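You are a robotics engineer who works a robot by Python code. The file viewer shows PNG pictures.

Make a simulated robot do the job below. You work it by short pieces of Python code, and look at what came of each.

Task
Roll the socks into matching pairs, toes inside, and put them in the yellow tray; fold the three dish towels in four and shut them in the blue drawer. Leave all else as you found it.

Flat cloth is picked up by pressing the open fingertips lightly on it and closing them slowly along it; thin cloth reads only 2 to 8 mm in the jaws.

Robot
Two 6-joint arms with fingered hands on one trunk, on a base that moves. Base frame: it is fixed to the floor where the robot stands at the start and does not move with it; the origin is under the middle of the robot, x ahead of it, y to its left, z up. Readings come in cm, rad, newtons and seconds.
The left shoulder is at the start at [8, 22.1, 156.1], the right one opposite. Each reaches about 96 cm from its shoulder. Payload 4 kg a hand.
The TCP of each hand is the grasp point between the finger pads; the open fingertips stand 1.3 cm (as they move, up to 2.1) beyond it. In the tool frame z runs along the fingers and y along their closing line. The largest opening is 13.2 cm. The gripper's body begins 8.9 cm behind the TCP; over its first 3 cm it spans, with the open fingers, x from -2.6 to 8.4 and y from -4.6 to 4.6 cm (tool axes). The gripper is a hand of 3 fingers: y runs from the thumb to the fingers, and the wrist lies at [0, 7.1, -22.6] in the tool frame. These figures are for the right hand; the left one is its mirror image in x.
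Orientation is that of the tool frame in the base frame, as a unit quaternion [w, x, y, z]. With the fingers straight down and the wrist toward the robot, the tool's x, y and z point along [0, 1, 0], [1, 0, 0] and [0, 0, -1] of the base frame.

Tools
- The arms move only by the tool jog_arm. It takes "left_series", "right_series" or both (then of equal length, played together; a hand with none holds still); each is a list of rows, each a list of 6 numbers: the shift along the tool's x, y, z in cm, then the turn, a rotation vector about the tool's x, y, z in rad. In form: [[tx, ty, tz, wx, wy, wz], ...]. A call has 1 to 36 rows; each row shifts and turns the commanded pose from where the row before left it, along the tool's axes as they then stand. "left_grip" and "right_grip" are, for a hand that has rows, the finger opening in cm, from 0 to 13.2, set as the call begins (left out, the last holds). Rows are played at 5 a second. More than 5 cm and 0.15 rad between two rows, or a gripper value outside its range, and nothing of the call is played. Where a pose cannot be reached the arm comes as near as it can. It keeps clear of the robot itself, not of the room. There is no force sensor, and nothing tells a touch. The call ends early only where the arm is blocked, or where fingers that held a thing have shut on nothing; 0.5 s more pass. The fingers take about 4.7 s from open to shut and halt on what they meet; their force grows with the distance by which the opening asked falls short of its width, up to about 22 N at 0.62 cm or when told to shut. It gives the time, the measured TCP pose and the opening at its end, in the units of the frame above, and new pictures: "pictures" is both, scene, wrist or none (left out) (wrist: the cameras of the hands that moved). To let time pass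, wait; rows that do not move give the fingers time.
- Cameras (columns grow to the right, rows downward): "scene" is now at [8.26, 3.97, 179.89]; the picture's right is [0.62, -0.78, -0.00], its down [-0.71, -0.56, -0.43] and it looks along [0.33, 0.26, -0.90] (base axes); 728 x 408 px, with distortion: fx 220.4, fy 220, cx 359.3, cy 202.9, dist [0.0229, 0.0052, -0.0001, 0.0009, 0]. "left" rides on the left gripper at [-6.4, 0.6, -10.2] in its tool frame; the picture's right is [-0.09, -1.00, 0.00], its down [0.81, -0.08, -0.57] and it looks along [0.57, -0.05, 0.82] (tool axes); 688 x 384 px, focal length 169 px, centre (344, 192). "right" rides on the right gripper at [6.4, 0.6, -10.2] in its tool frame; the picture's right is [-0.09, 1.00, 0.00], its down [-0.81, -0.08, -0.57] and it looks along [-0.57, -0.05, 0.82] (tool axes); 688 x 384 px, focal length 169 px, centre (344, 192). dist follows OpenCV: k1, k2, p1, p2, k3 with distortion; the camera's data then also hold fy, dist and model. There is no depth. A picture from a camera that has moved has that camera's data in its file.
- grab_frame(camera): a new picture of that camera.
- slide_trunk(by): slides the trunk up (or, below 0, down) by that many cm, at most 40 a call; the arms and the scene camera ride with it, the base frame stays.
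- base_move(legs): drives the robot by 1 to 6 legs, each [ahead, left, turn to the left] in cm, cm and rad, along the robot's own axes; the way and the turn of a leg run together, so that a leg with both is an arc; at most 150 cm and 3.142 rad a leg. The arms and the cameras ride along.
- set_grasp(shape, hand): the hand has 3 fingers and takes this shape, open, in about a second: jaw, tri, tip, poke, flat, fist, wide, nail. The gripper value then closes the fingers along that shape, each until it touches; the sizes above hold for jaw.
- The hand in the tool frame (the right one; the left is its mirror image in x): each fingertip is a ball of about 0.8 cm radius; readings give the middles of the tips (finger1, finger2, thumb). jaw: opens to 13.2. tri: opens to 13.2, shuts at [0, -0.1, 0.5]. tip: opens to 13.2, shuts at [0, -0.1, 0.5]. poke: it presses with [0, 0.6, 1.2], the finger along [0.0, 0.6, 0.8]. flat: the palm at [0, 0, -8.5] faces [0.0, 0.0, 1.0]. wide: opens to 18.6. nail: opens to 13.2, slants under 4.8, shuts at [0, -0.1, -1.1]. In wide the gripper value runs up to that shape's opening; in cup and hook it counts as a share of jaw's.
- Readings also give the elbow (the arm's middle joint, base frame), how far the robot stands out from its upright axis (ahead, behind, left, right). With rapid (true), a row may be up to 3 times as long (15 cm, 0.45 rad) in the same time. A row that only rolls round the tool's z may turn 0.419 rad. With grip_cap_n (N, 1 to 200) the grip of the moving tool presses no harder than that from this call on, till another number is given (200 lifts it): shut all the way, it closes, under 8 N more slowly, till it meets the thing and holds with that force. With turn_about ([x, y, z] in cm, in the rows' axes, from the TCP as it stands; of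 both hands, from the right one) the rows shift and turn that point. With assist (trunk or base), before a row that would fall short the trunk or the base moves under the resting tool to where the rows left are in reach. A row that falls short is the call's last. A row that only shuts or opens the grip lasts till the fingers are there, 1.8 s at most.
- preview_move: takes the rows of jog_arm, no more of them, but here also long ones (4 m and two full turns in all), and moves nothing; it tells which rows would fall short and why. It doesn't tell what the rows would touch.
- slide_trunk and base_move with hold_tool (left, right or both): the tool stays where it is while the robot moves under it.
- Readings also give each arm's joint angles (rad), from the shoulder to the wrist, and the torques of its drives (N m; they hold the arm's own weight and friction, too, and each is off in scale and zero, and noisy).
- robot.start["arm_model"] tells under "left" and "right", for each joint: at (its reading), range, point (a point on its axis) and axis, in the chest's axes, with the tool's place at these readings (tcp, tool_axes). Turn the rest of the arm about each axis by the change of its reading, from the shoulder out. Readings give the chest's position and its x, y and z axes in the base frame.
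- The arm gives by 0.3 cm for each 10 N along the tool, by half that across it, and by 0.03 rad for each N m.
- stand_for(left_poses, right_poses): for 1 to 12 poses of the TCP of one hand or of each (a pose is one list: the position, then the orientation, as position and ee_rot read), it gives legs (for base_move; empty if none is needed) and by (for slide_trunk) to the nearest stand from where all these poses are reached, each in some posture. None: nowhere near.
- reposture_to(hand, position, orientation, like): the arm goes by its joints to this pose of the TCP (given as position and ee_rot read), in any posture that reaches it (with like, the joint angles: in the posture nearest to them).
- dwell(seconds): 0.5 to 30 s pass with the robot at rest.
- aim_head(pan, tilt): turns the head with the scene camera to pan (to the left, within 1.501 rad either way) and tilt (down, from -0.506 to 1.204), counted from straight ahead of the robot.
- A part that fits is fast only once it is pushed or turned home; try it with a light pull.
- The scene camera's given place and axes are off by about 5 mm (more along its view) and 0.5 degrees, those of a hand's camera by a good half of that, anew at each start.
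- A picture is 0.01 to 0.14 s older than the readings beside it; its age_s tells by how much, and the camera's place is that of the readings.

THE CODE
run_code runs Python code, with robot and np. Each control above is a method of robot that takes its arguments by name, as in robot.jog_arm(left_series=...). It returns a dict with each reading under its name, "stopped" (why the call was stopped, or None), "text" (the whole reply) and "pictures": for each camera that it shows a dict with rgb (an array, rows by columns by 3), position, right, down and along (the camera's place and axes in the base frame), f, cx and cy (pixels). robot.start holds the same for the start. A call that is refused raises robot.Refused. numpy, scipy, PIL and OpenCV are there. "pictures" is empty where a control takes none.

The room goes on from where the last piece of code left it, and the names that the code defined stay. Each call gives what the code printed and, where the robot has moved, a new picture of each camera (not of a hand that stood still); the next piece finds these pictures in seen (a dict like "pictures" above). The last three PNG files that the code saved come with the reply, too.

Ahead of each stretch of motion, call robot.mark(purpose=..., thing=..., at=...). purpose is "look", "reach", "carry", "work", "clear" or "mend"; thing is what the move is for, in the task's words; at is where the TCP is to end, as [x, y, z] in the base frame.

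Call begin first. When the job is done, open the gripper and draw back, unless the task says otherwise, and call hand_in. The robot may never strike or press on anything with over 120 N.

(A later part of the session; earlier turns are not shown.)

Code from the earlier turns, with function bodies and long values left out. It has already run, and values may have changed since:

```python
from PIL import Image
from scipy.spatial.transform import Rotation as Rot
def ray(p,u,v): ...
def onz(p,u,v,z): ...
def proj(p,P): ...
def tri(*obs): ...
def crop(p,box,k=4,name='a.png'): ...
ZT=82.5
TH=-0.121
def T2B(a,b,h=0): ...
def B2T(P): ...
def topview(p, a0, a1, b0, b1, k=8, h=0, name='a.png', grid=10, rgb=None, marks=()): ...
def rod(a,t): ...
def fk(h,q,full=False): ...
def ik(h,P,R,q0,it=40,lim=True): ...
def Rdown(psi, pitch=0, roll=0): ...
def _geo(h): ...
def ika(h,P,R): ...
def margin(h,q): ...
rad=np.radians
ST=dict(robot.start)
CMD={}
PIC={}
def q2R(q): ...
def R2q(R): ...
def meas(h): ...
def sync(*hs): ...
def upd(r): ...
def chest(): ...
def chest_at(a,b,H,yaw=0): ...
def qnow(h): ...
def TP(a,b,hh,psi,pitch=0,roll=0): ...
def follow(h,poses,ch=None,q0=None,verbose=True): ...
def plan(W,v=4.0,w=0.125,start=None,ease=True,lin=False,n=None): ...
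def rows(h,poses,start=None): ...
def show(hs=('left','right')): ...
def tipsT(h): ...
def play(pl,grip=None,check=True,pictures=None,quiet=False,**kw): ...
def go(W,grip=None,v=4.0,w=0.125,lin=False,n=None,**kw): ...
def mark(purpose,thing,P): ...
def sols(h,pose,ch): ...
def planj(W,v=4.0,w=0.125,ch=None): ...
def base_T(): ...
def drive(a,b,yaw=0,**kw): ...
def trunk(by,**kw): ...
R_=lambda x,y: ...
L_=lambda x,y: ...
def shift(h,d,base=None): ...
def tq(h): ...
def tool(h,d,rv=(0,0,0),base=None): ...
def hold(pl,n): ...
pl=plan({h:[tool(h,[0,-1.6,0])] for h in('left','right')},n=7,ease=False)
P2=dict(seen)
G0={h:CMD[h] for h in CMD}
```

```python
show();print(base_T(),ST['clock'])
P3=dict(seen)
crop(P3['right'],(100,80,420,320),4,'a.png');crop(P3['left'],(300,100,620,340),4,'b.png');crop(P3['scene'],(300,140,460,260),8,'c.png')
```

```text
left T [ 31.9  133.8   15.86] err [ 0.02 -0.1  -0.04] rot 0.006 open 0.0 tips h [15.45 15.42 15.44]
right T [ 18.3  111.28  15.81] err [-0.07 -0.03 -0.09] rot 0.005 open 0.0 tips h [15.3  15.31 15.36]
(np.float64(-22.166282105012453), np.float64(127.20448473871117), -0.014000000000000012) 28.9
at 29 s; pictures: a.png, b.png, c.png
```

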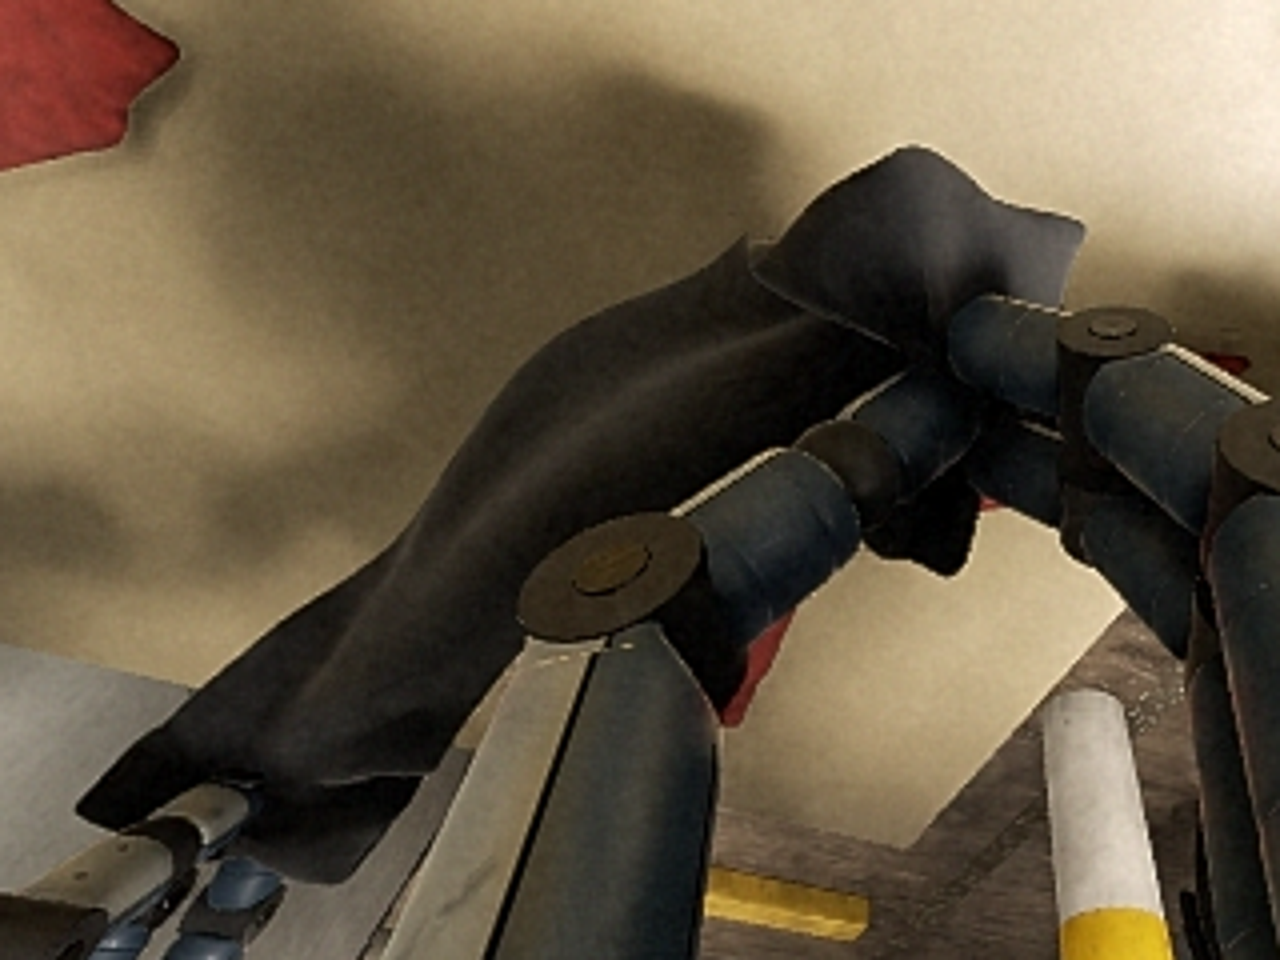

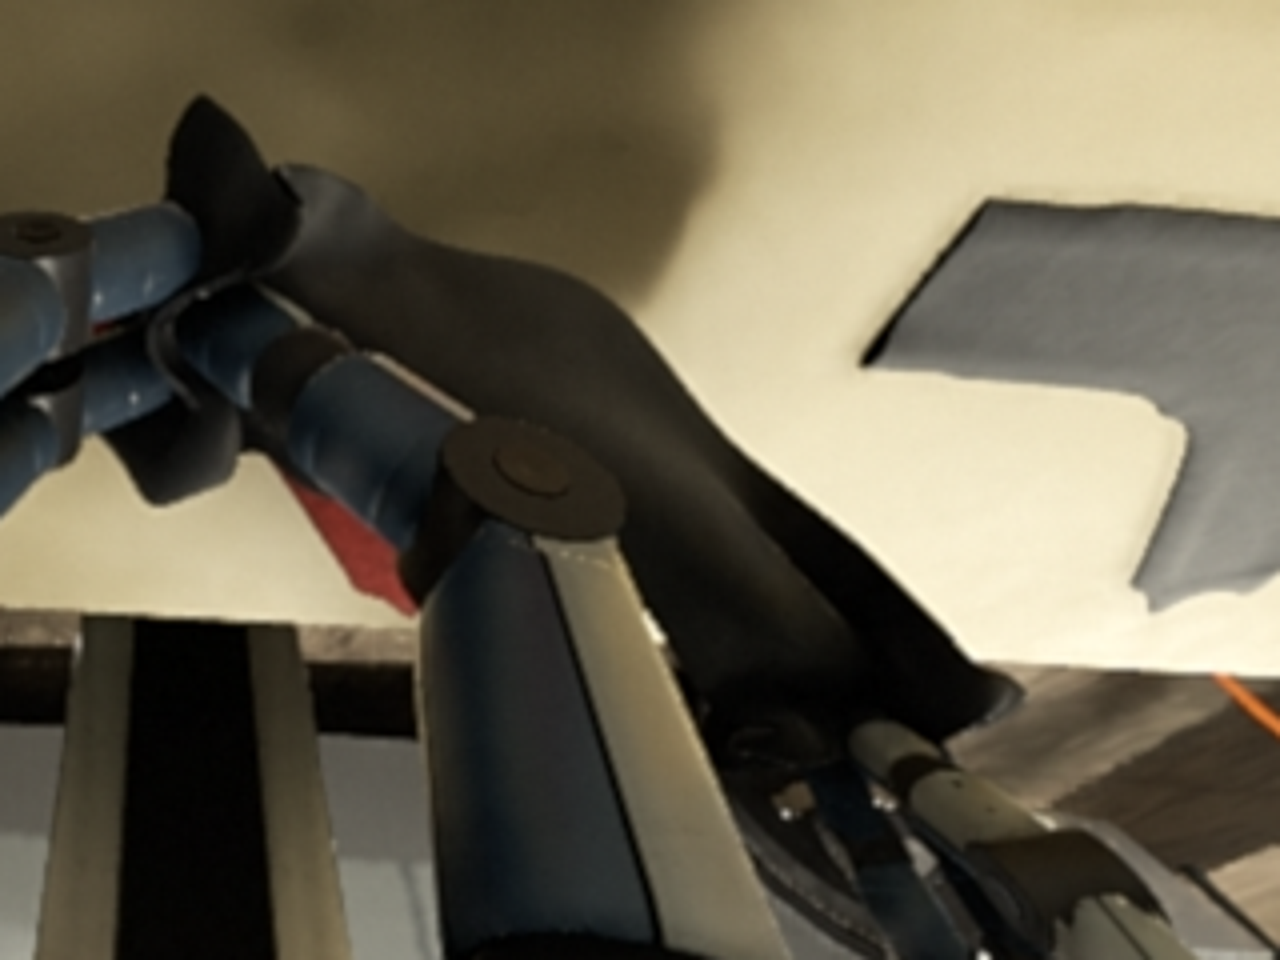

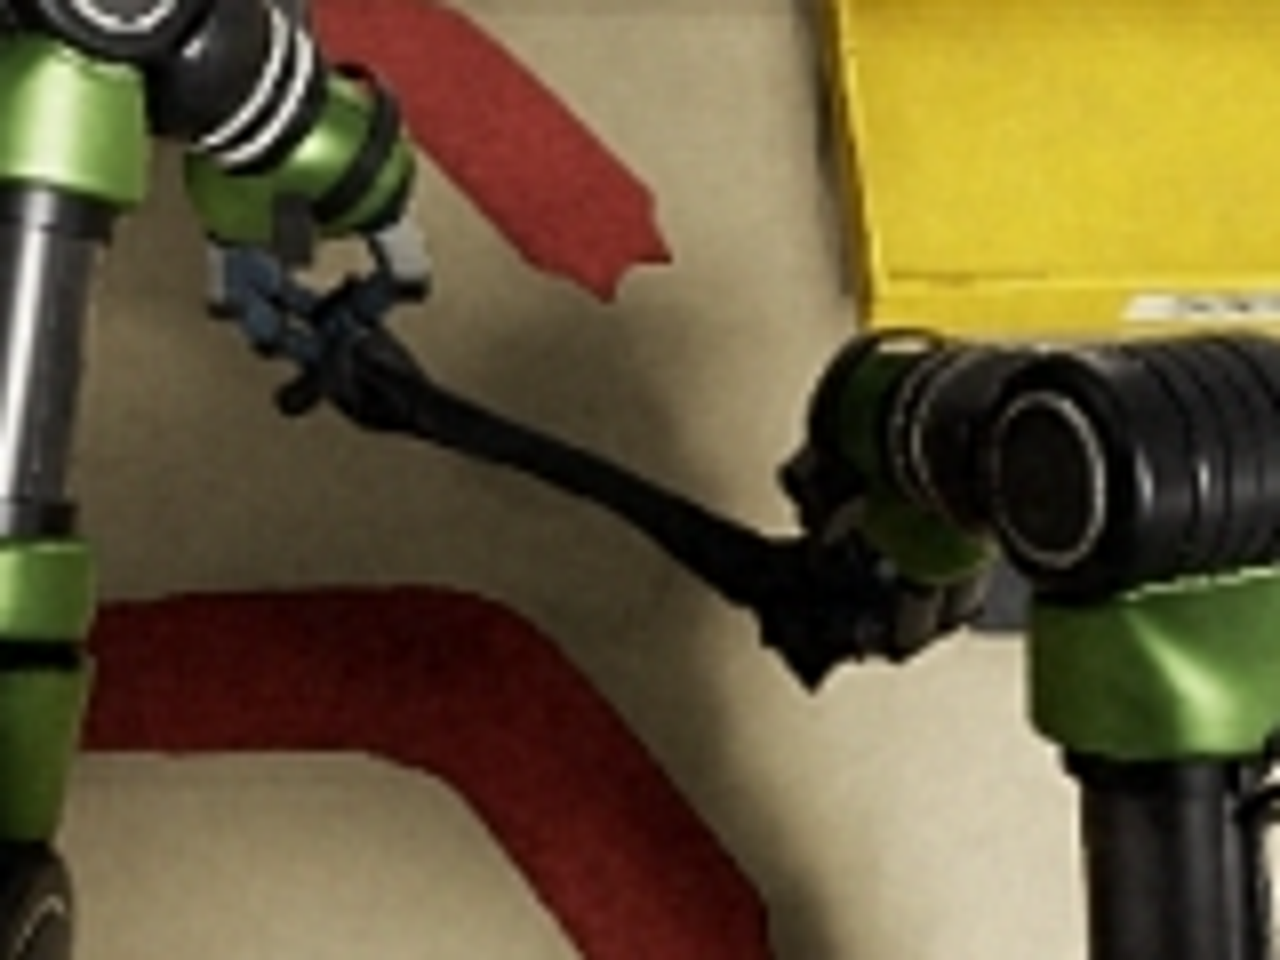

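```python
for H in (142,134):
 for (a,b) in[(-22,86),(-28,86),(-22,95),(-30,78)]:
  ch=chest_at(a,b,H);print('stand',a,b,H)
  for nm,(pa,pb,psi) in{'toe':(10,70.5,-148),'midfoot':(18,75,-148),'heel':(26,82,-120),'leg':(27,90,-90),'cuff':(27,99,-90)}.items():
    line=''
    for pit in(50,35,20,0,-20,-40,-60,-80):
        qs=[q for q in sols('right',TP(pa,pb,2,psi,pit),ch) if q[4]<0]
        line+=('%5.1f/%4.1f'%(qs[0][4],qs[0][5]) if qs else '     ---  ')
    print('  %8s'%nm,line)
```

```text
stand -22 86 142
       toe  -1.3/ 1.1 -0.9/ 1.4 -0.7/ 2.0 -1.0/ 2.7 -1.4/ 2.9 -1.7/ 2.9 -1.9/ 3.0     ---  
   midfoot  -0.7/ 1.0 -0.5/ 1.7 -0.6/ 2.5 -1.1/ 2.8 -1.4/ 2.9 -1.7/ 3.0 -1.9/ 3.0     ---  
      heel  -1.1/ 1.3 -1.0/ 1.7 -1.0/ 2.0 -1.2/ 2.4 -1.5/ 2.5 -1.6/ 2.6 -1.6/ 2.7     ---  
       leg  -1.5/ 1.3 -1.4/ 1.5 -1.4/ 1.8 -1.4/ 2.0 -1.5/ 2.2 -1.6/ 2.3 -1.5/ 2.4     ---  
      cuff  -1.3/ 1.3 -1.2/ 1.6 -1.2/ 1.8 -1.3/ 2.1 -1.4/ 2.3 -1.4/ 2.4     ---       ---  
stand -28 86 142
       toe  -1.0/ 1.1 -0.8/ 1.6 -0.8/ 2.2 -1.1/ 2.6 -1.5/ 2.8 -1.7/ 2.9 -1.9/ 2.9 -1.9/ 2.9
   midfoot  -0.6/ 1.1 -0.5/ 1.8 -0.7/ 2.5 -1.1/ 2.8 -1.4/ 2.9 -1.6/ 2.9 -1.7/ 3.0     ---  
      heel  -1.1/ 1.3 -1.0/ 1.7 -1.0/ 2.0 -1.2/ 2.3 -1.4/ 2.5 -1.5/ 2.6     ---       ---  
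       leg  -1.5/ 1.2 -1.4/ 1.5 -1.4/ 1.7 -1.4/ 1.9 -1.4/ 2.1 -1.4/ 2.2     ---       ---  
      cuff  -1.3/ 1.2 -1.2/ 1.5 -1.2/ 1.7 -1.2/ 2.0 -1.3/ 2.2     ---       ---       ---  
stand -22 95 142
       toe  -1.7/ 1.2 -1.5/ 1.4 -1.3/ 1.7 -1.2/ 2.2 -1.5/ 2.5 -1.7/ 2.7 -1.9/ 2.7     ---  
   midfoot  -1.2/ 1.2 -1.0/ 1.6 -0.9/ 2.0 -1.2/ 2.5 -1.5/ 2.7 -1.7/ 2.8 -1.9/ 2.8 -1.9/ 2.9
      heel  -1.4/ 1.4 -1.3/ 1.6 -1.2/ 1.9 -1.4/ 2.2 -1.5/ 2.4 -1.7/ 2.5 -1.7/ 2.5     ---  
       leg  -1.7/ 1.3 -1.6/ 1.5 -1.5/ 1.7 -1.5/ 1.9 -1.6/ 2.0 -1.6/ 2.1 -1.7/ 2.2     ---  
      cuff  -1.5/ 1.3 -1.4/ 1.5 -1.4/ 1.8 -1.4/ 2.0 -1.5/ 2.2 -1.6/ 2.3 -1.5/ 2.4     ---  
stand -30 78 142
       toe  -0.5/ 0.8 -0.3/ 1.9 -0.6/ 2.7 -1.1/ 3.0     ---       ---       ---       ---  
   midfoot  -0.3/ 0.7 -0.3/ 2.3 -0.6/ 2.9     ---       ---       ---       ---       ---  
      heel  -0.9/ 1.3 -0.8/ 1.7 -0.9/ 2.1 -1.1/ 2.4 -1.3/ 2.6     ---       ---       ---  
       leg  -1.4/ 1.1 -1.2/ 1.4 -1.2/ 1.7 -1.2/ 2.0 -1.3/ 2.1     ---       ---       ---  
      cuff      ---   -1.1/ 1.4 -1.0/ 1.7 -1.0/ 2.0     ---       ---       ---       ---  
stand -22 86 134
       toe  -1.3/ 1.3 -0.9/ 1.7 -0.9/ 2.3 -1.2/ 2.7 -1.7/ 2.9 -2.0/ 2.9     ---       ---  
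   midfoot  -0.6/ 1.3 -0.6/ 2.1 -0.8/ 2.6 -1.3/ 2.9 -1.7/ 2.9 -1.9/ 3.0     ---       ---  
      heel  -1.1/ 1.6 -1.1/ 1.9 -1.2/ 2.2 -1.4/ 2.5 -1.7/ 2.6 -1.8/ 2.6 -1.9/ 2.6     ---  
       leg  -1.5/ 1.6 -1.4/ 1.8 -1.5/ 1.9 -1.6/ 2.1 -1.7/ 2.2 -1.8/ 2.3 -1.8/ 2.3     ---  
      cuff  -1.3/ 1.6 -1.2/ 1.8 -1.3/ 2.0 -1.5/ 2.2 -1.6/ 2.3 -1.7/ 2.4     ---       ---  
stand -28 86 134
       toe  -1.0/ 1.4 -0.8/ 1.9 -0.9/ 2.4 -1.3/ 2.7 -1.7/ 2.8 -2.0/ 2.9     ---       ---  
   midfoot  -0.6/ 1.5 -0.6/ 2.2 -0.9/ 2.6 -1.3/ 2.8 -1.7/ 2.9 -1.9/ 2.9     ---   -1.9/ 3.0
      heel  -1.1/ 1.6 -1.1/ 1.9 -1.2/ 2.2 -1.4/ 2.4 -1.6/ 2.5 -1.8/ 2.6 -1.7/ 2.6     ---  
       leg  -1.5/ 1.5 -1.4/ 1.7 -1.5/ 1.9 -1.6/ 2.0 -1.7/ 2.1 -1.7/ 2.2 -1.6/ 2.3     ---  
      cuff  -1.3/ 1.5 -1.3/ 1.8 -1.3/ 1.9 -1.4/ 2.1 -1.5/ 2.2 -1.5/ 2.3     ---       ---  
stand -22 95 134
       toe  -1.7/ 1.5 -1.5/ 1.6 -1.4/ 1.9 -1.4/ 2.3 -1.7/ 2.6 -2.0/ 2.7     ---       ---  
   midfoot  -1.2/ 1.5 -1.1/ 1.8 -1.1/ 2.2 -1.4/ 2.6 -1.7/ 2.7 -1.9/ 2.8     ---       ---  
      heel  -1.4/ 1.6 -1.3/ 1.8 -1.4/ 2.1 -1.6/ 2.3 -1.7/ 2.4 -1.9/ 2.5 -2.0/ 2.5 -2.0/ 2.5
       leg  -1.7/ 1.6 -1.6/ 1.7 -1.7/ 1.9 -1.7/ 2.0 -1.8/ 2.1 -1.9/ 2.1 -1.9/ 2.2 -1.9/ 2.3
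      cuff  -1.5/ 1.6 -1.4/ 1.8 -1.5/ 1.9 -1.6/ 2.1 -1.7/ 2.2 -1.8/ 2.3 -1.8/ 2.3     ---  
stand -30 78 134
       toe  -0.4/ 1.2 -0.4/ 2.4 -0.8/ 2.8     ---       ---       ---       ---       ---  
   midfoot  -0.2/ 1.5 -0.5/ 2.7 -0.8/ 2.9     ---       ---       ---       ---       ---  
      heel  -0.9/ 1.6 -0.9/ 2.0 -1.1/ 2.3 -1.3/ 2.5 -1.5/ 2.6 -1.6/ 2.7     ---       ---  
       leg  -1.3/ 1.5 -1.3/ 1.7 -1.3/ 1.9 -1.4/ 2.1 -1.5/ 2.2 -1.4/ 2.3     ---       ---  
      cuff  -1.2/ 1.4 -1.1/ 1.7 -1.2/ 1.9 -1.3/ 2.1 -1.2/ 2.2     ---       ---       ---
at 29 s; pictures: none, as the robot has not moved
```

```python
mark('carry','black sock',T2B(27.3,95.9,1.5))
drive(-23,93)
def rigid(pose,c0,c1,deg,hh):
    P,R=pose;p=B2T(P);Rz=rod([0,0,1],rad(deg));q=Rz[:2,:2]@(p[:2]-np.array(c0))+np.array(c1)
    return T2B(q[0],q[1],hh),Rz@R
FIN={h:rigid(G0[h],(33.95,133.4),(17.7,85.2),1.8,1.6) for h in G0}
for h in FIN:print(B2T(FIN[h][0]))
nv=np.array([0.875,-0.48,0])
r=go({h:[shift(h,nv*7.5+[0,0,10.5],FIN[h])] for h in FIN},v=2.5)
P4=r and None
```

```text
base [-22.88  93.34   0.  ]
[27.29 96.01  1.6 ]
[14.5  73.02  1.6 ]
left T [33.89 92.5  12.07] err [ 0.05  0.08 -0.03] rot 0.001 open 0.0 tips h [11.66 11.63 11.65]
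right T [21.08 69.55 12.15] err [0.03 0.13 0.05] rot 0.003 open 0.0 tips h [11.64 11.65 11.7 ]
at 34 s; pictures: scene, right, left
```

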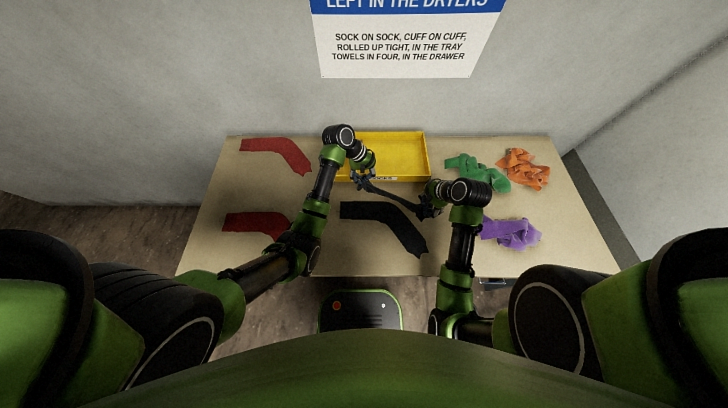

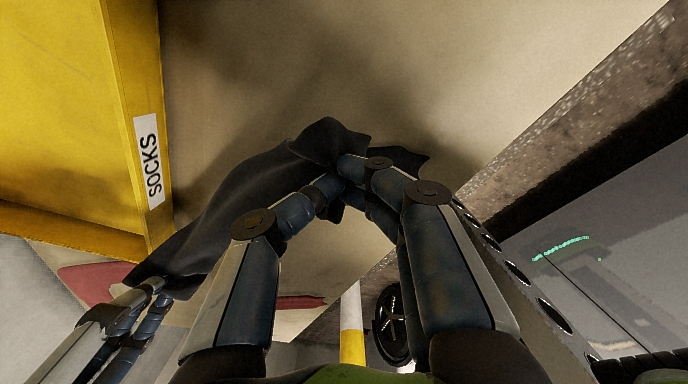

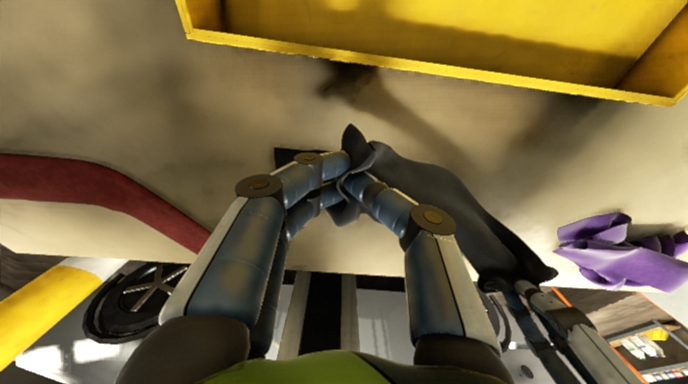

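```python
P4=dict(seen)
print(B2T(onz(P4['left'],274.5,147.5,ZT+.2)),B2T(onz(P4['right'],431,157.5,ZT+.2)))
X,e=tri((P4['right'],235,167.5),(P4['left'],450,172.5));print(B2T(X),e,proj(P4['scene'],X))
topview(P4['scene'],0,45,60,110,16,name='a.png',grid=5)
```

```text
[ 31.14 101.53   0.2 ] [ 8.83 66.89  0.2 ]
[31.6  78.72  3.39] [0.12938431956559932, 0.1293843195656256] [[393.94 195.19  91.58]]
at 34 s; pictures: a.png
```

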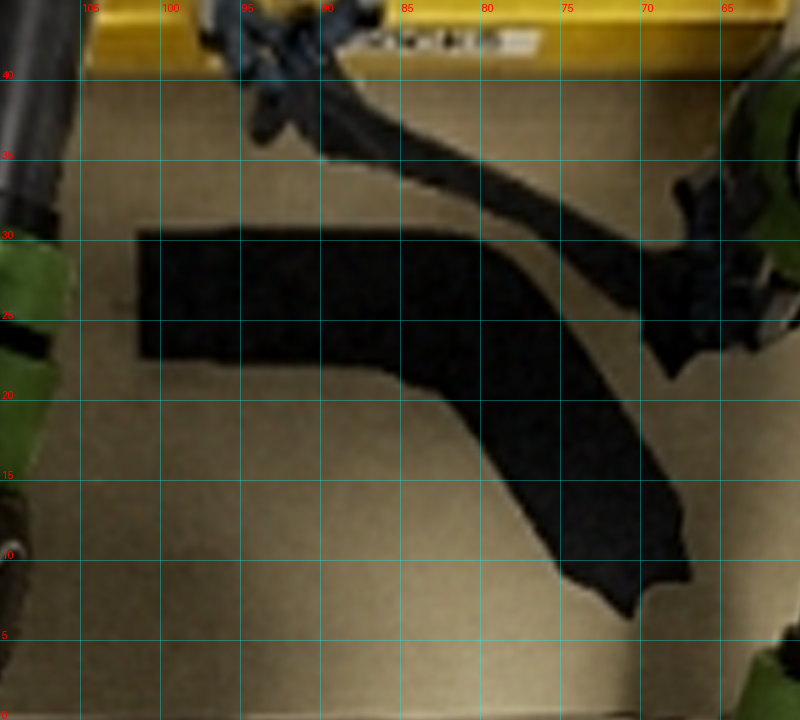

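```python
arc=[(6.2,7.4),(3.6,5.9),(1.6,4.1),(0.4,2.0),(0,0.1)]
r=go({h:[shift(h,nv*n+[0,0,z],FIN[h]) for n,z in arc] for h in FIN},v=1.3)
print(tq('left'),tq('right'))
```

```text
left T [27.32 96.16  1.68] err [ 0.05  0.15 -0.02] rot 0.001 open 0.0 tips h [1.27 1.24 1.26]
right T [14.56 73.22  1.81] err [0.08 0.2  0.11] rot 0.003 open 0.0 tips h [1.3  1.31 1.36]
[ 0.77 11.71  6.27  0.52  0.16  0.05] [-1.71  0.88  6.28  0.28  0.59 -0.1 ]
at 37 s; pictures: scene, right, left
```

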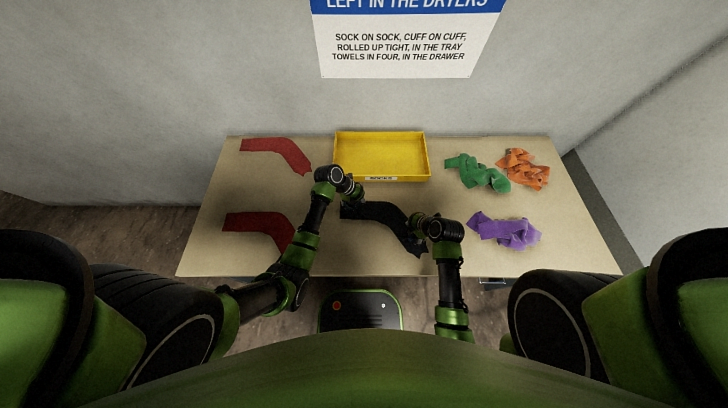

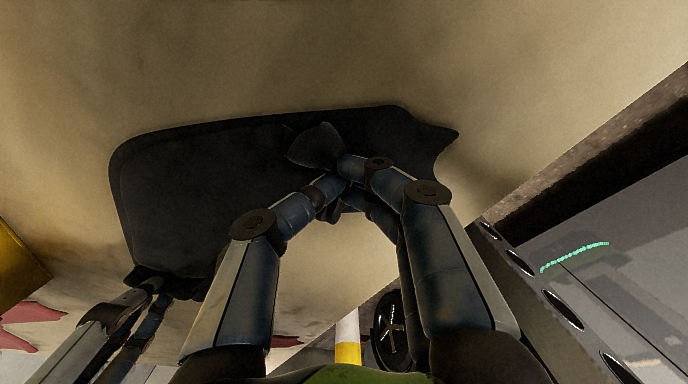

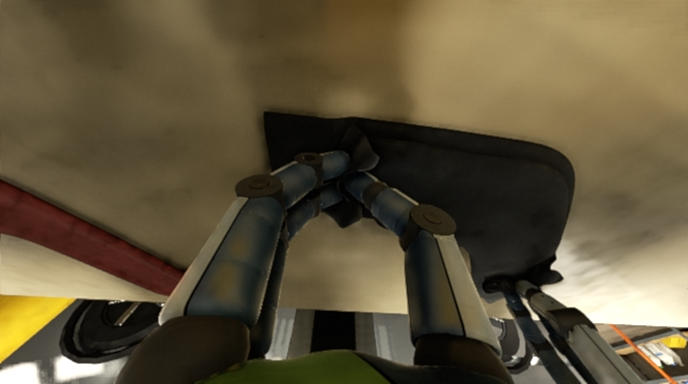

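```python
def seth(h,hh,base=None):
    b=base or CMD[h];return shift(h,[0,0,hh-B2T(b[0])[2]],b)
mark('work','black socks',CMD['left'])
go({h:[seth(h,1.3)] for h in FIN},n=1,quiet=True)
print(tq('left'),tq('right'),B2T(meas('left')[0]),B2T(meas('right')[0]))
pl=plan({h:[tool(h,[0,1.7,0.05])] for h in FIN},n=7,ease=False)
r=play(hold(pl,1),grip={'left':4.2,'right':4.2})
print(tq('left'),tq('right'))
def bright(p,box,k=3,name='a.png',g=0.5):
    im=(255*(p['rgb']/255.)**g).astype(np.uint8);crop({'rgb':im},box,k,name)
```

```text
[ 0.55 11.56  5.83  0.42  0.19 -0.01] [-0.64  0.49  5.46  0.23  0.51 -0.09] [27.33 96.13  1.41] [14.54 73.22  1.48]
left T [27.27 97.84  1.26] err [0.02 0.13 0.01] rot 0.001 open 2.73 tips h [0.89 0.87 0.98]
right T [13.13 72.29  1.3 ] err [0.08 0.19 0.05] rot 0.003 open 2.05 tips h [0.89 0.85 1.  ]
[ 0.42 11.98  6.88  0.48  0.07  0.12] [-1.17  0.99  6.67  0.25  0.51 -0.04]
at 40 s; pictures: scene, right, left
```

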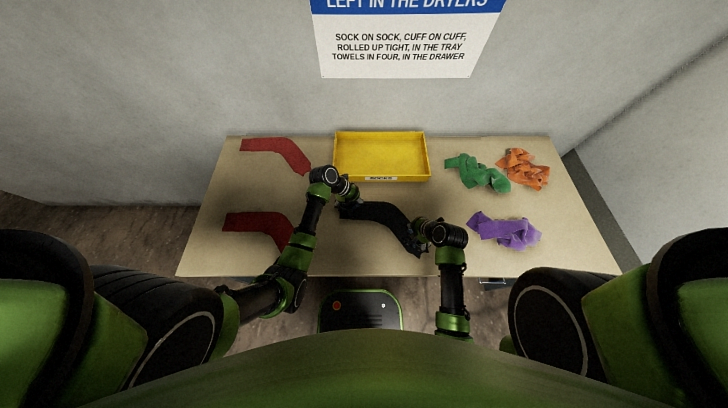

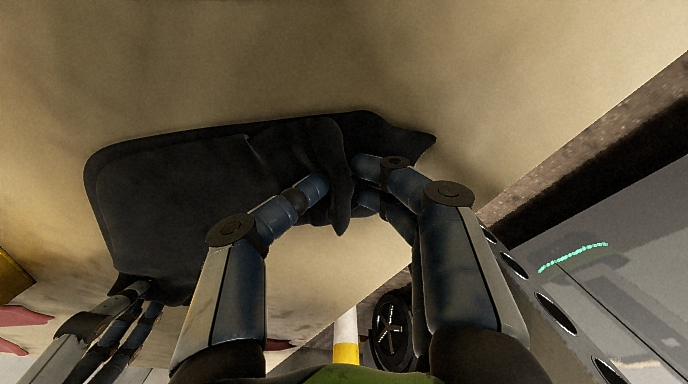

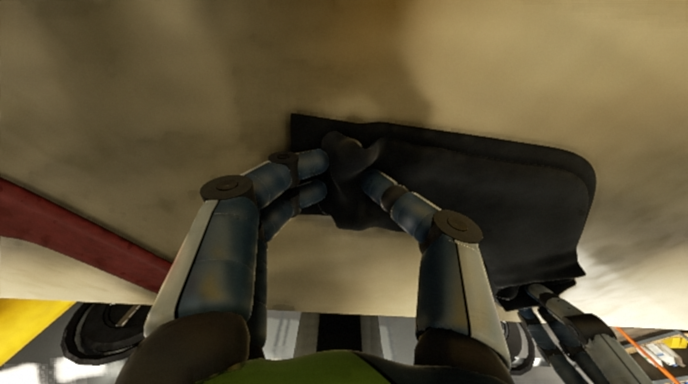

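```python
def look(*cs):
    out={}
    for c in cs or('scene','right','left'):
        r=robot.grab_frame(camera=c);upd(r);out[c]=r['pictures'][c]
    return out
P5=look();print(ST['left_opening'],ST['right_opening'],ST['clock'])
bright(P5['right'],(200,80,480,280),4,'a.png');bright(P5['left'],(230,80,510,280),4,'b.png')
```

```text
2.73 2.05 40.0
at 40 s; pictures: a.png, b.png
```

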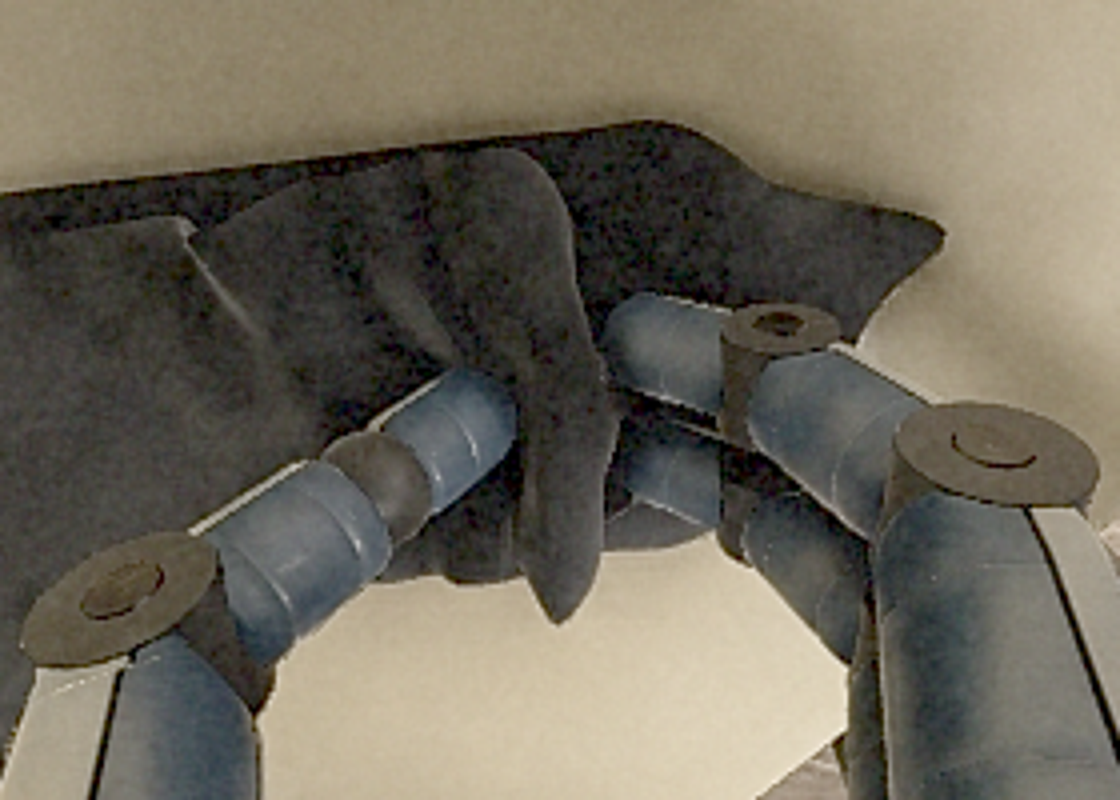

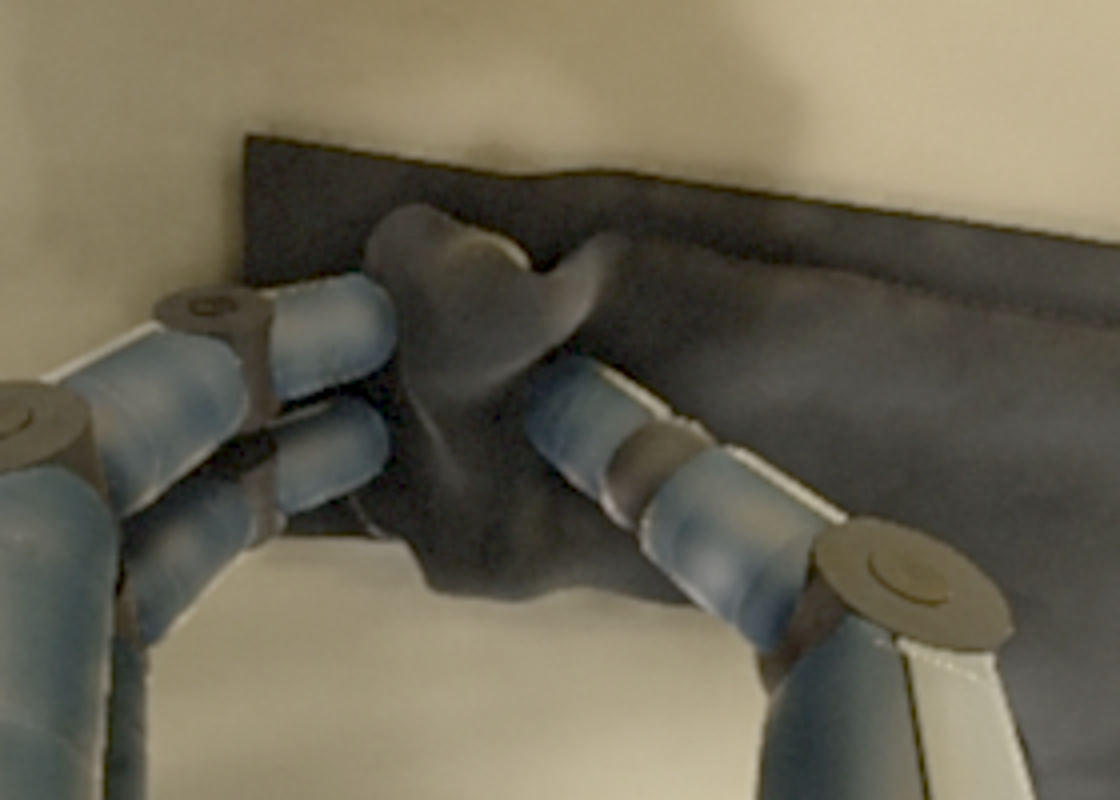

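```python
mark('clear','black socks',seth('left',4.5))
r=go({h:[seth(h,4.5)] for h in FIN},v=1.0,grip={'left':5.5,'right':5.5})
P5=look()
bright(P5['right'],(200,80,480,280),4,'a.png');bright(P5['left'],(230,80,510,280),4,'b.png')
```

```text
left T [27.26 97.88  4.47] err [ 0.01  0.17 -0.03] rot 0.001 open 5.49 tips h [3.98 3.9  4.06]
right T [13.15 72.33  4.57] err [0.1  0.22 0.07] rot 0.003 open 5.43 tips h [4.12 4.09 4.19]
at 42 s; pictures: scene, right, left, a.png, b.png
```

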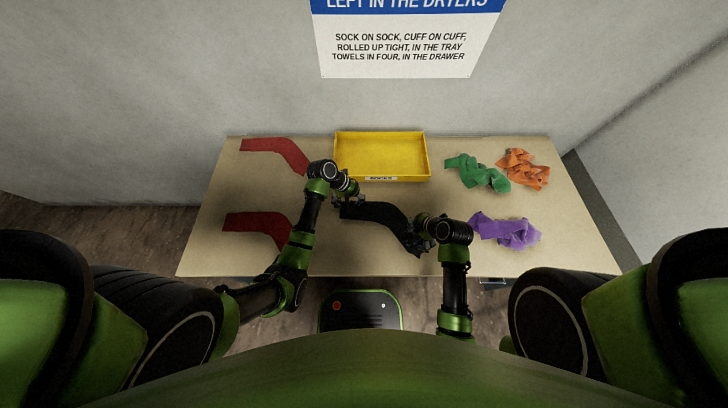

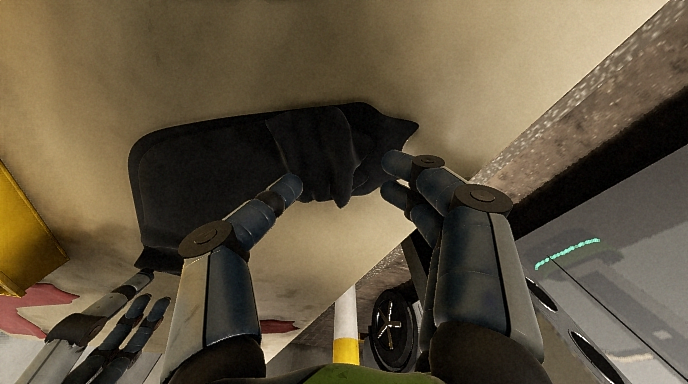

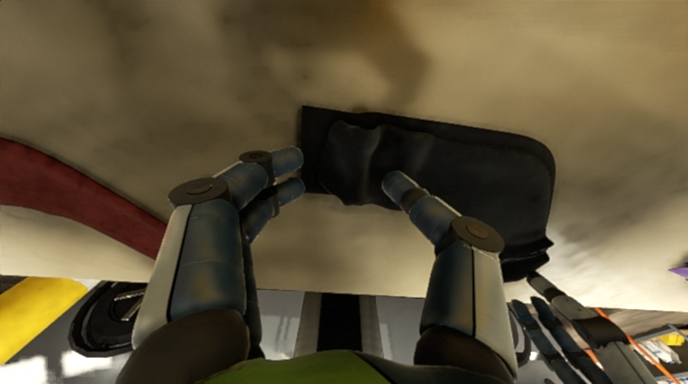

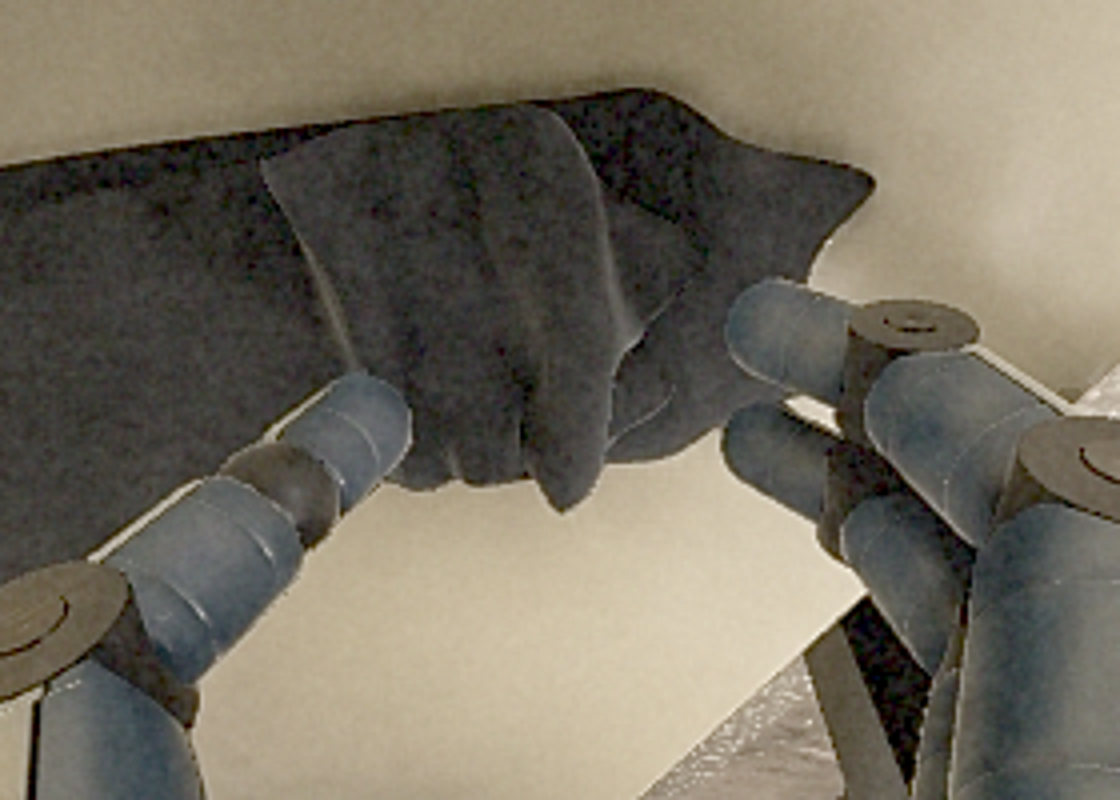

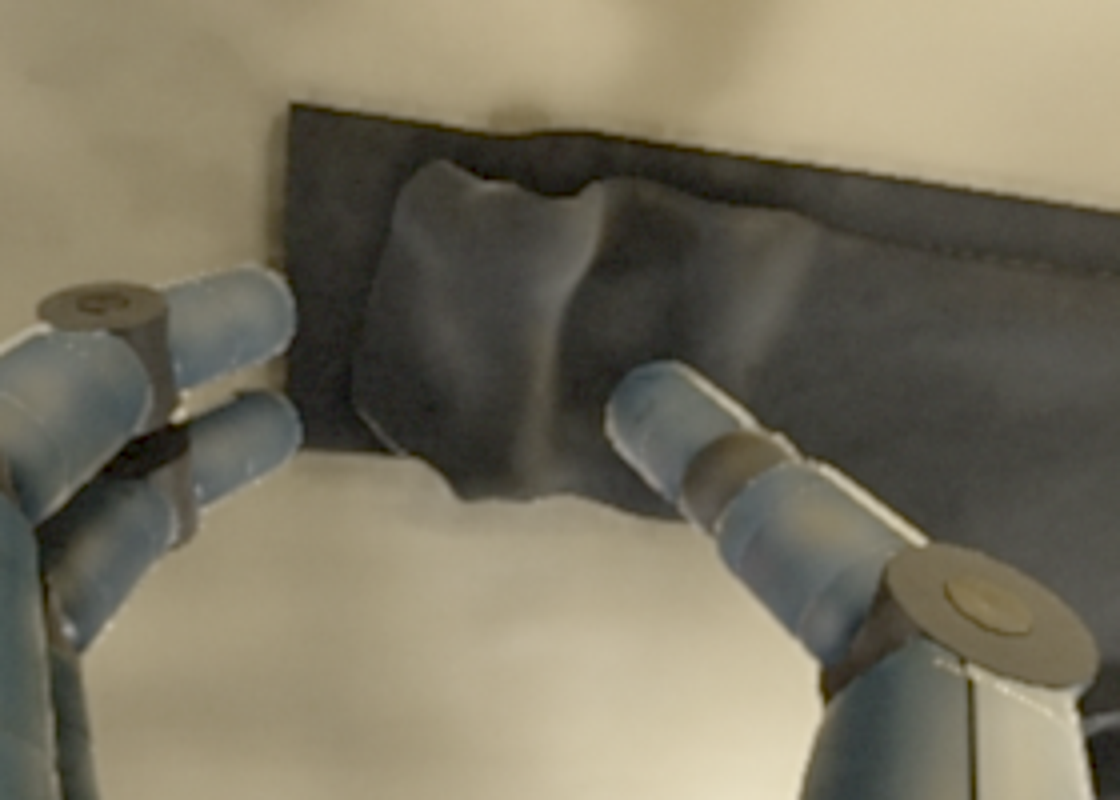

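```python
def cam_tool(h):
    p=PIC[h];P,R=meas(h)
    return dict(position=R.T@(p['position']-P),right=R.T@p['right'],down=R.T@p['down'],along=R.T@p['along'],f=p['f'],cx=p['cx'],cy=p['cy'])
CT={h:cam_tool(h) for h in('left','right')};print(CT['right'])
def onx(c,u,v,x):
    o,d=ray(c,u,v);return o+d*(x-o[0])/d[0]
c=CT['right']
print('shut');
for nm,u,v,x in[('DIP',378,162,2.15),('PIP',427,191,2.3),('thIP',311,195,0.5),('thMCP',253,222,1.2)]:print(nm,onx(c,u,v,x))
print('tips',proj(c,[[1.11,.7,.61],[-.07,-.78,.51]]))
print('open4')
for nm,u,v,x in[('DIP',416,161,2.15),('PIP',470,195,2.3),('thIP',283,200,0.5),('thMCP',216,234,1.2)]:print(nm,onx(c,u,v,x))
def tv2(specs,name='a.png'):
    ims=[]
    for p,box,k,hh,g in specs:
        topview(p,*box,k,h=hh,name='_t.png',grid=2 if k>=25 else 5,rgb=(255*(p['rgb']/255.)**g).astype(np.uint8));ims.append(Image.open('_t.png').copy())
    W_=Image.new('RGB',(sum(i.width for i in ims),max(i.height for i in ims)));x=0
    for i in ims:W_.paste(i,(x,0));x+=i.width
    W_.save(name)
    import os;os.remove('_t.png')
tv2([(P5['left'],(18,36,88,106),36,0.5,.5),(P5['right'],(4,22,63,81),36,0.5,.5)])
```

```text
{'position': array([  6.44,   0.55, -10.18]), 'right': array([-0.09,  1.  , -0.  ]), 'down': array([-0.81, -0.08, -0.58]), 'along': array([-0.57, -0.05,  0.82]), 'f': 169.3, 'cx': 344.0, 'cy': 192.0}
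shut
DIP [ 2.15  2.08 -1.38]
PIP [ 2.3   3.48 -4.65]
thIP [ 0.5  -2.04 -1.77]
thMCP [ 1.2  -4.17 -4.57]
tips [[353.14 165.05  11.87]
 [334.24 181.76  12.54]]
open4
DIP [ 2.15  4.1  -1.65]
PIP [ 2.3   4.88 -5.09]
thIP [ 0.5  -3.72 -2.07]
thMCP [ 1.2  -5.58 -5.17]
at 42 s; pictures: a.png
```

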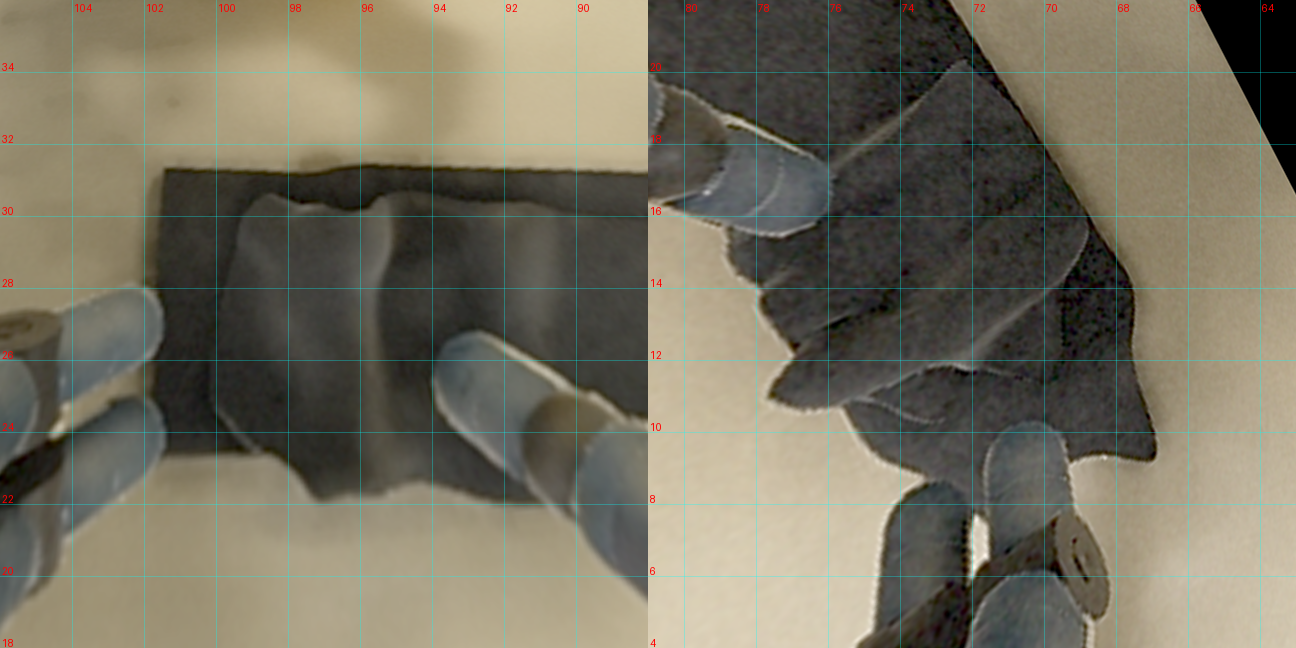

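```python
def tipoff(op,which='f'):
    return np.array([0,op/2+0.78,0.52]) if which=='f' else np.array([0,-(op/2+0.88),0.43])
def FP(a,b,hh,psi,pitch,op,which='f',roll=0):
    "pose that puts the finger pair's middle (or the thumb tip) at a,b,hh"
    R=Rdown(rad(psi)+TH,rad(pitch),rad(roll));return T2B(a,b,hh)-R@tipoff(op,which),R
mark('work','black socks',FP(26.6,101.6,0.9,90,20,5.5))
WL=[FP(26.5,99.3,2.2,90,20,5.5),FP(26.5,99.2,0.85,90,20,5.5),FP(26.9,101.6,0.85,90,20,5.5)]
WR=[FP(11.4,71.9,3.6,-148,20,5.5),FP(11.4,71.9,3.0,-148,20,5.5),FP(11.4,71.9,2.4,-148,20,5.5)]
r=go({'left':WL,'right':WR},v=[1.5,0.6,0.5],lin=True)
print(tq('left'))
P6=look('left','right')
tv2([(P6['left'],(18,36,88,106),36,0,.5),(P6['right'],(4,22,63,81),36,0,.5)])
```

```text
left T [26.66 96.5   3.89] err [-0.48 -1.91  1.34] rot 0.041 open 5.51 tips h [2.35 2.3  4.6 ]
right T [13.81 73.22  5.1 ] err [-0.29 -0.31  1.  ] rot 0.121 open 5.43 tips h [3.87 3.84 5.53]
[ 0.87 11.03  6.74  0.85  0.05  0.08]
at 43 s; pictures: scene, right, left, a.png
```

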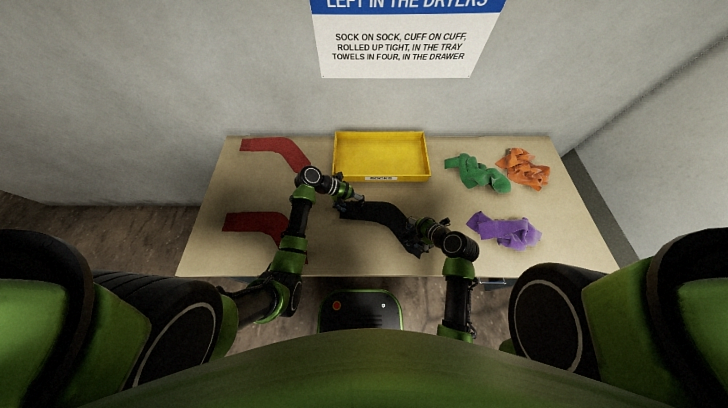

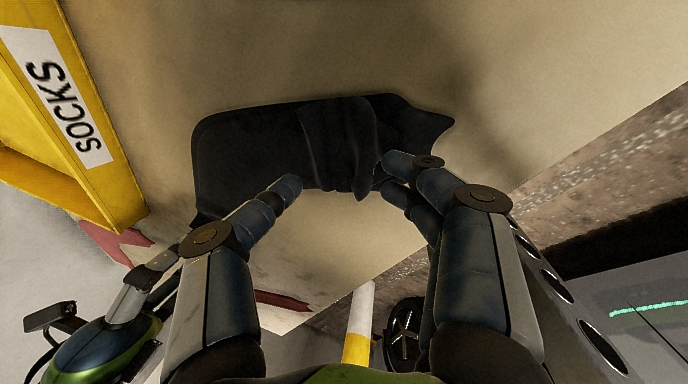

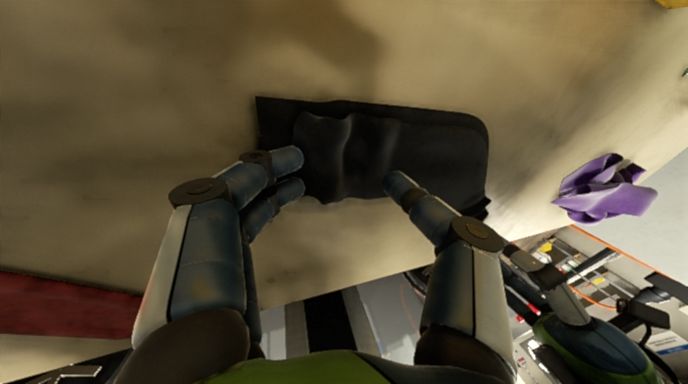

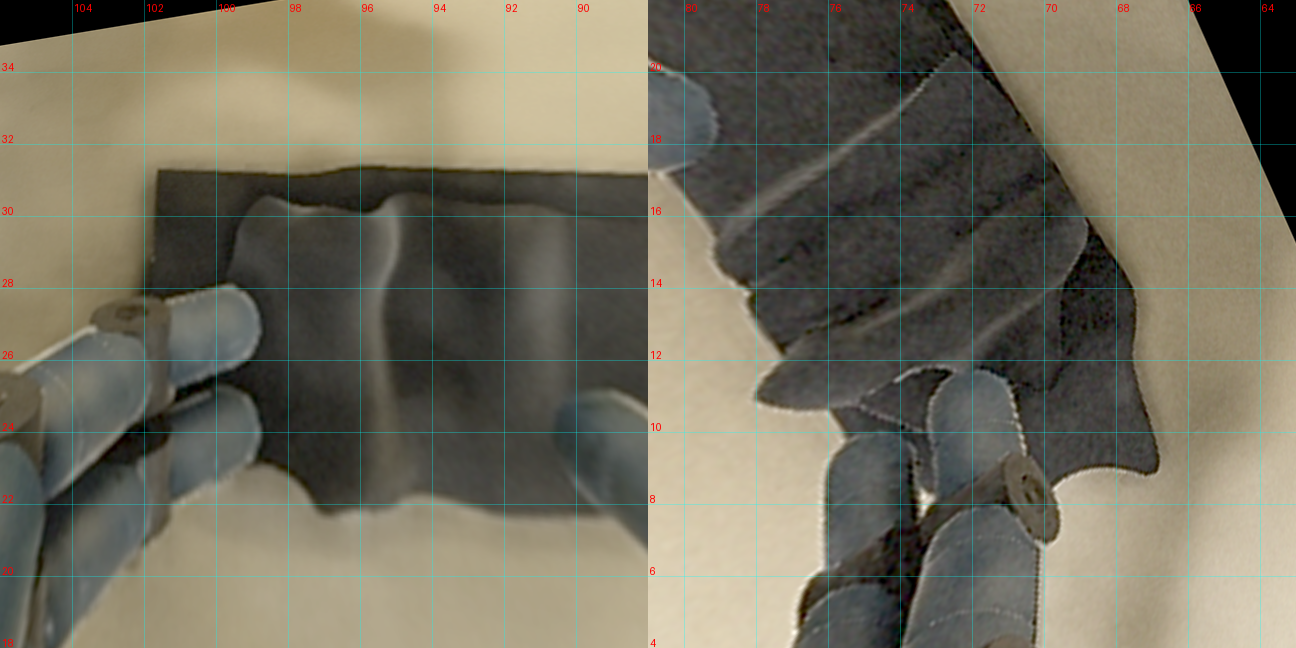

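```python
print(r['text'])
sync()
pv=robot.preview_move(right_series=rows('right',[FP(11.4,71.9,2.4,-148,20,5.5)]));print(pv['text']);print({k:v for k,v in pv.items() if k not in('text','pictures')})
```

```text
clock: 42.8
left_position: [89.41, 80.98, 86.39]
left_ee_rot: [-0.012, 0.058, 0.986, -0.153]
left_opening: 5.51
left_shape: jaw
left_fingertips: [[-1.16, 3.5, 0.49], [1.22, 3.49, 0.57], [0.07, -3.64, 0.41]]
left_joint angles: [-0.124, 0.091, 0.0, 1.611, 0.997, -1.539, 1.751]
left_joint torques: [0.87, 11.03, 0.44, 6.74, 0.85, 0.05, 0.08]
left_elbow: [57.6, 102.7, 105.1]
right_position: [73.85, 59.42, 87.6]
right_ee_rot: [-0.096, 0.839, -0.532, 0.061]
right_opening: 5.43
right_shape: jaw
right_fingertips: [[1.23, 3.53, 0.44], [-1.22, 3.5, 0.48], [0.05, -3.6, 0.39]]
right_joint angles: [0.227, -0.538, 0.0, 2.22, 0.709, -1.052, 2.199]
right_joint torques: [-0.67, -0.89, -0.65, 7.07, 0.51, 0.6, -0.08]
right_elbow: [30.5, 65.9, 108.0]
right hand out of reach, approached as far as the arm can: row 3 (row 3: the arm would meet the robot's body; short by 0.4 cm and 0.07 rad)
left joints allow a turn about the tool's z of: [0.698, -1.047]
right joints allow a turn about the tool's z of: [0.349, 0.0]
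trunk travel left (down, up): [-67.4, 16.6]
robot x, y, heading: [39.85, 83.83, -0.117]
stands out: [58.0, 29.0, 30.0, 33.0]
chest position: [40.29, 83.35, 142.1]
chest axes: [[0.9932, -0.1162, -0.0015], [0.1162, 0.9932, 0.0002], [0.0014, -0.0003, 1.0]]
head pan, tilt: [-0.002, 1.1]
right hand would fall short: row 1 (row 1: the arm would meet the robot's body; short by 1.1 cm and 0.122 rad; the last pose is in reach with the trunk moved by 15.0 cm; with assist the robot looks for a place from which the rows are in reach)
right fingertips at the last pose, as now bent (base frame): [[71.8, 57.3, 84.9], [70.8, 59.5, 84.9], [77.3, 61.2, 87.5]]
{'stopped': None, 'right hand would fall short': "row 1 (row 1: the arm would meet the robot's body; short by 1.1 cm and 0.122 rad; the last pose is in reach with the trunk moved by 15.0 cm; with assist the robot looks for a place from which the rows are in reach)", 'right fingertips at the last pose, as now bent (base frame)': [[71.8, 57.3, 84.9], [70.8, 59.5, 84.9], [77.3, 61.2, 87.5]]}
at 43 s; pictures: scene
```

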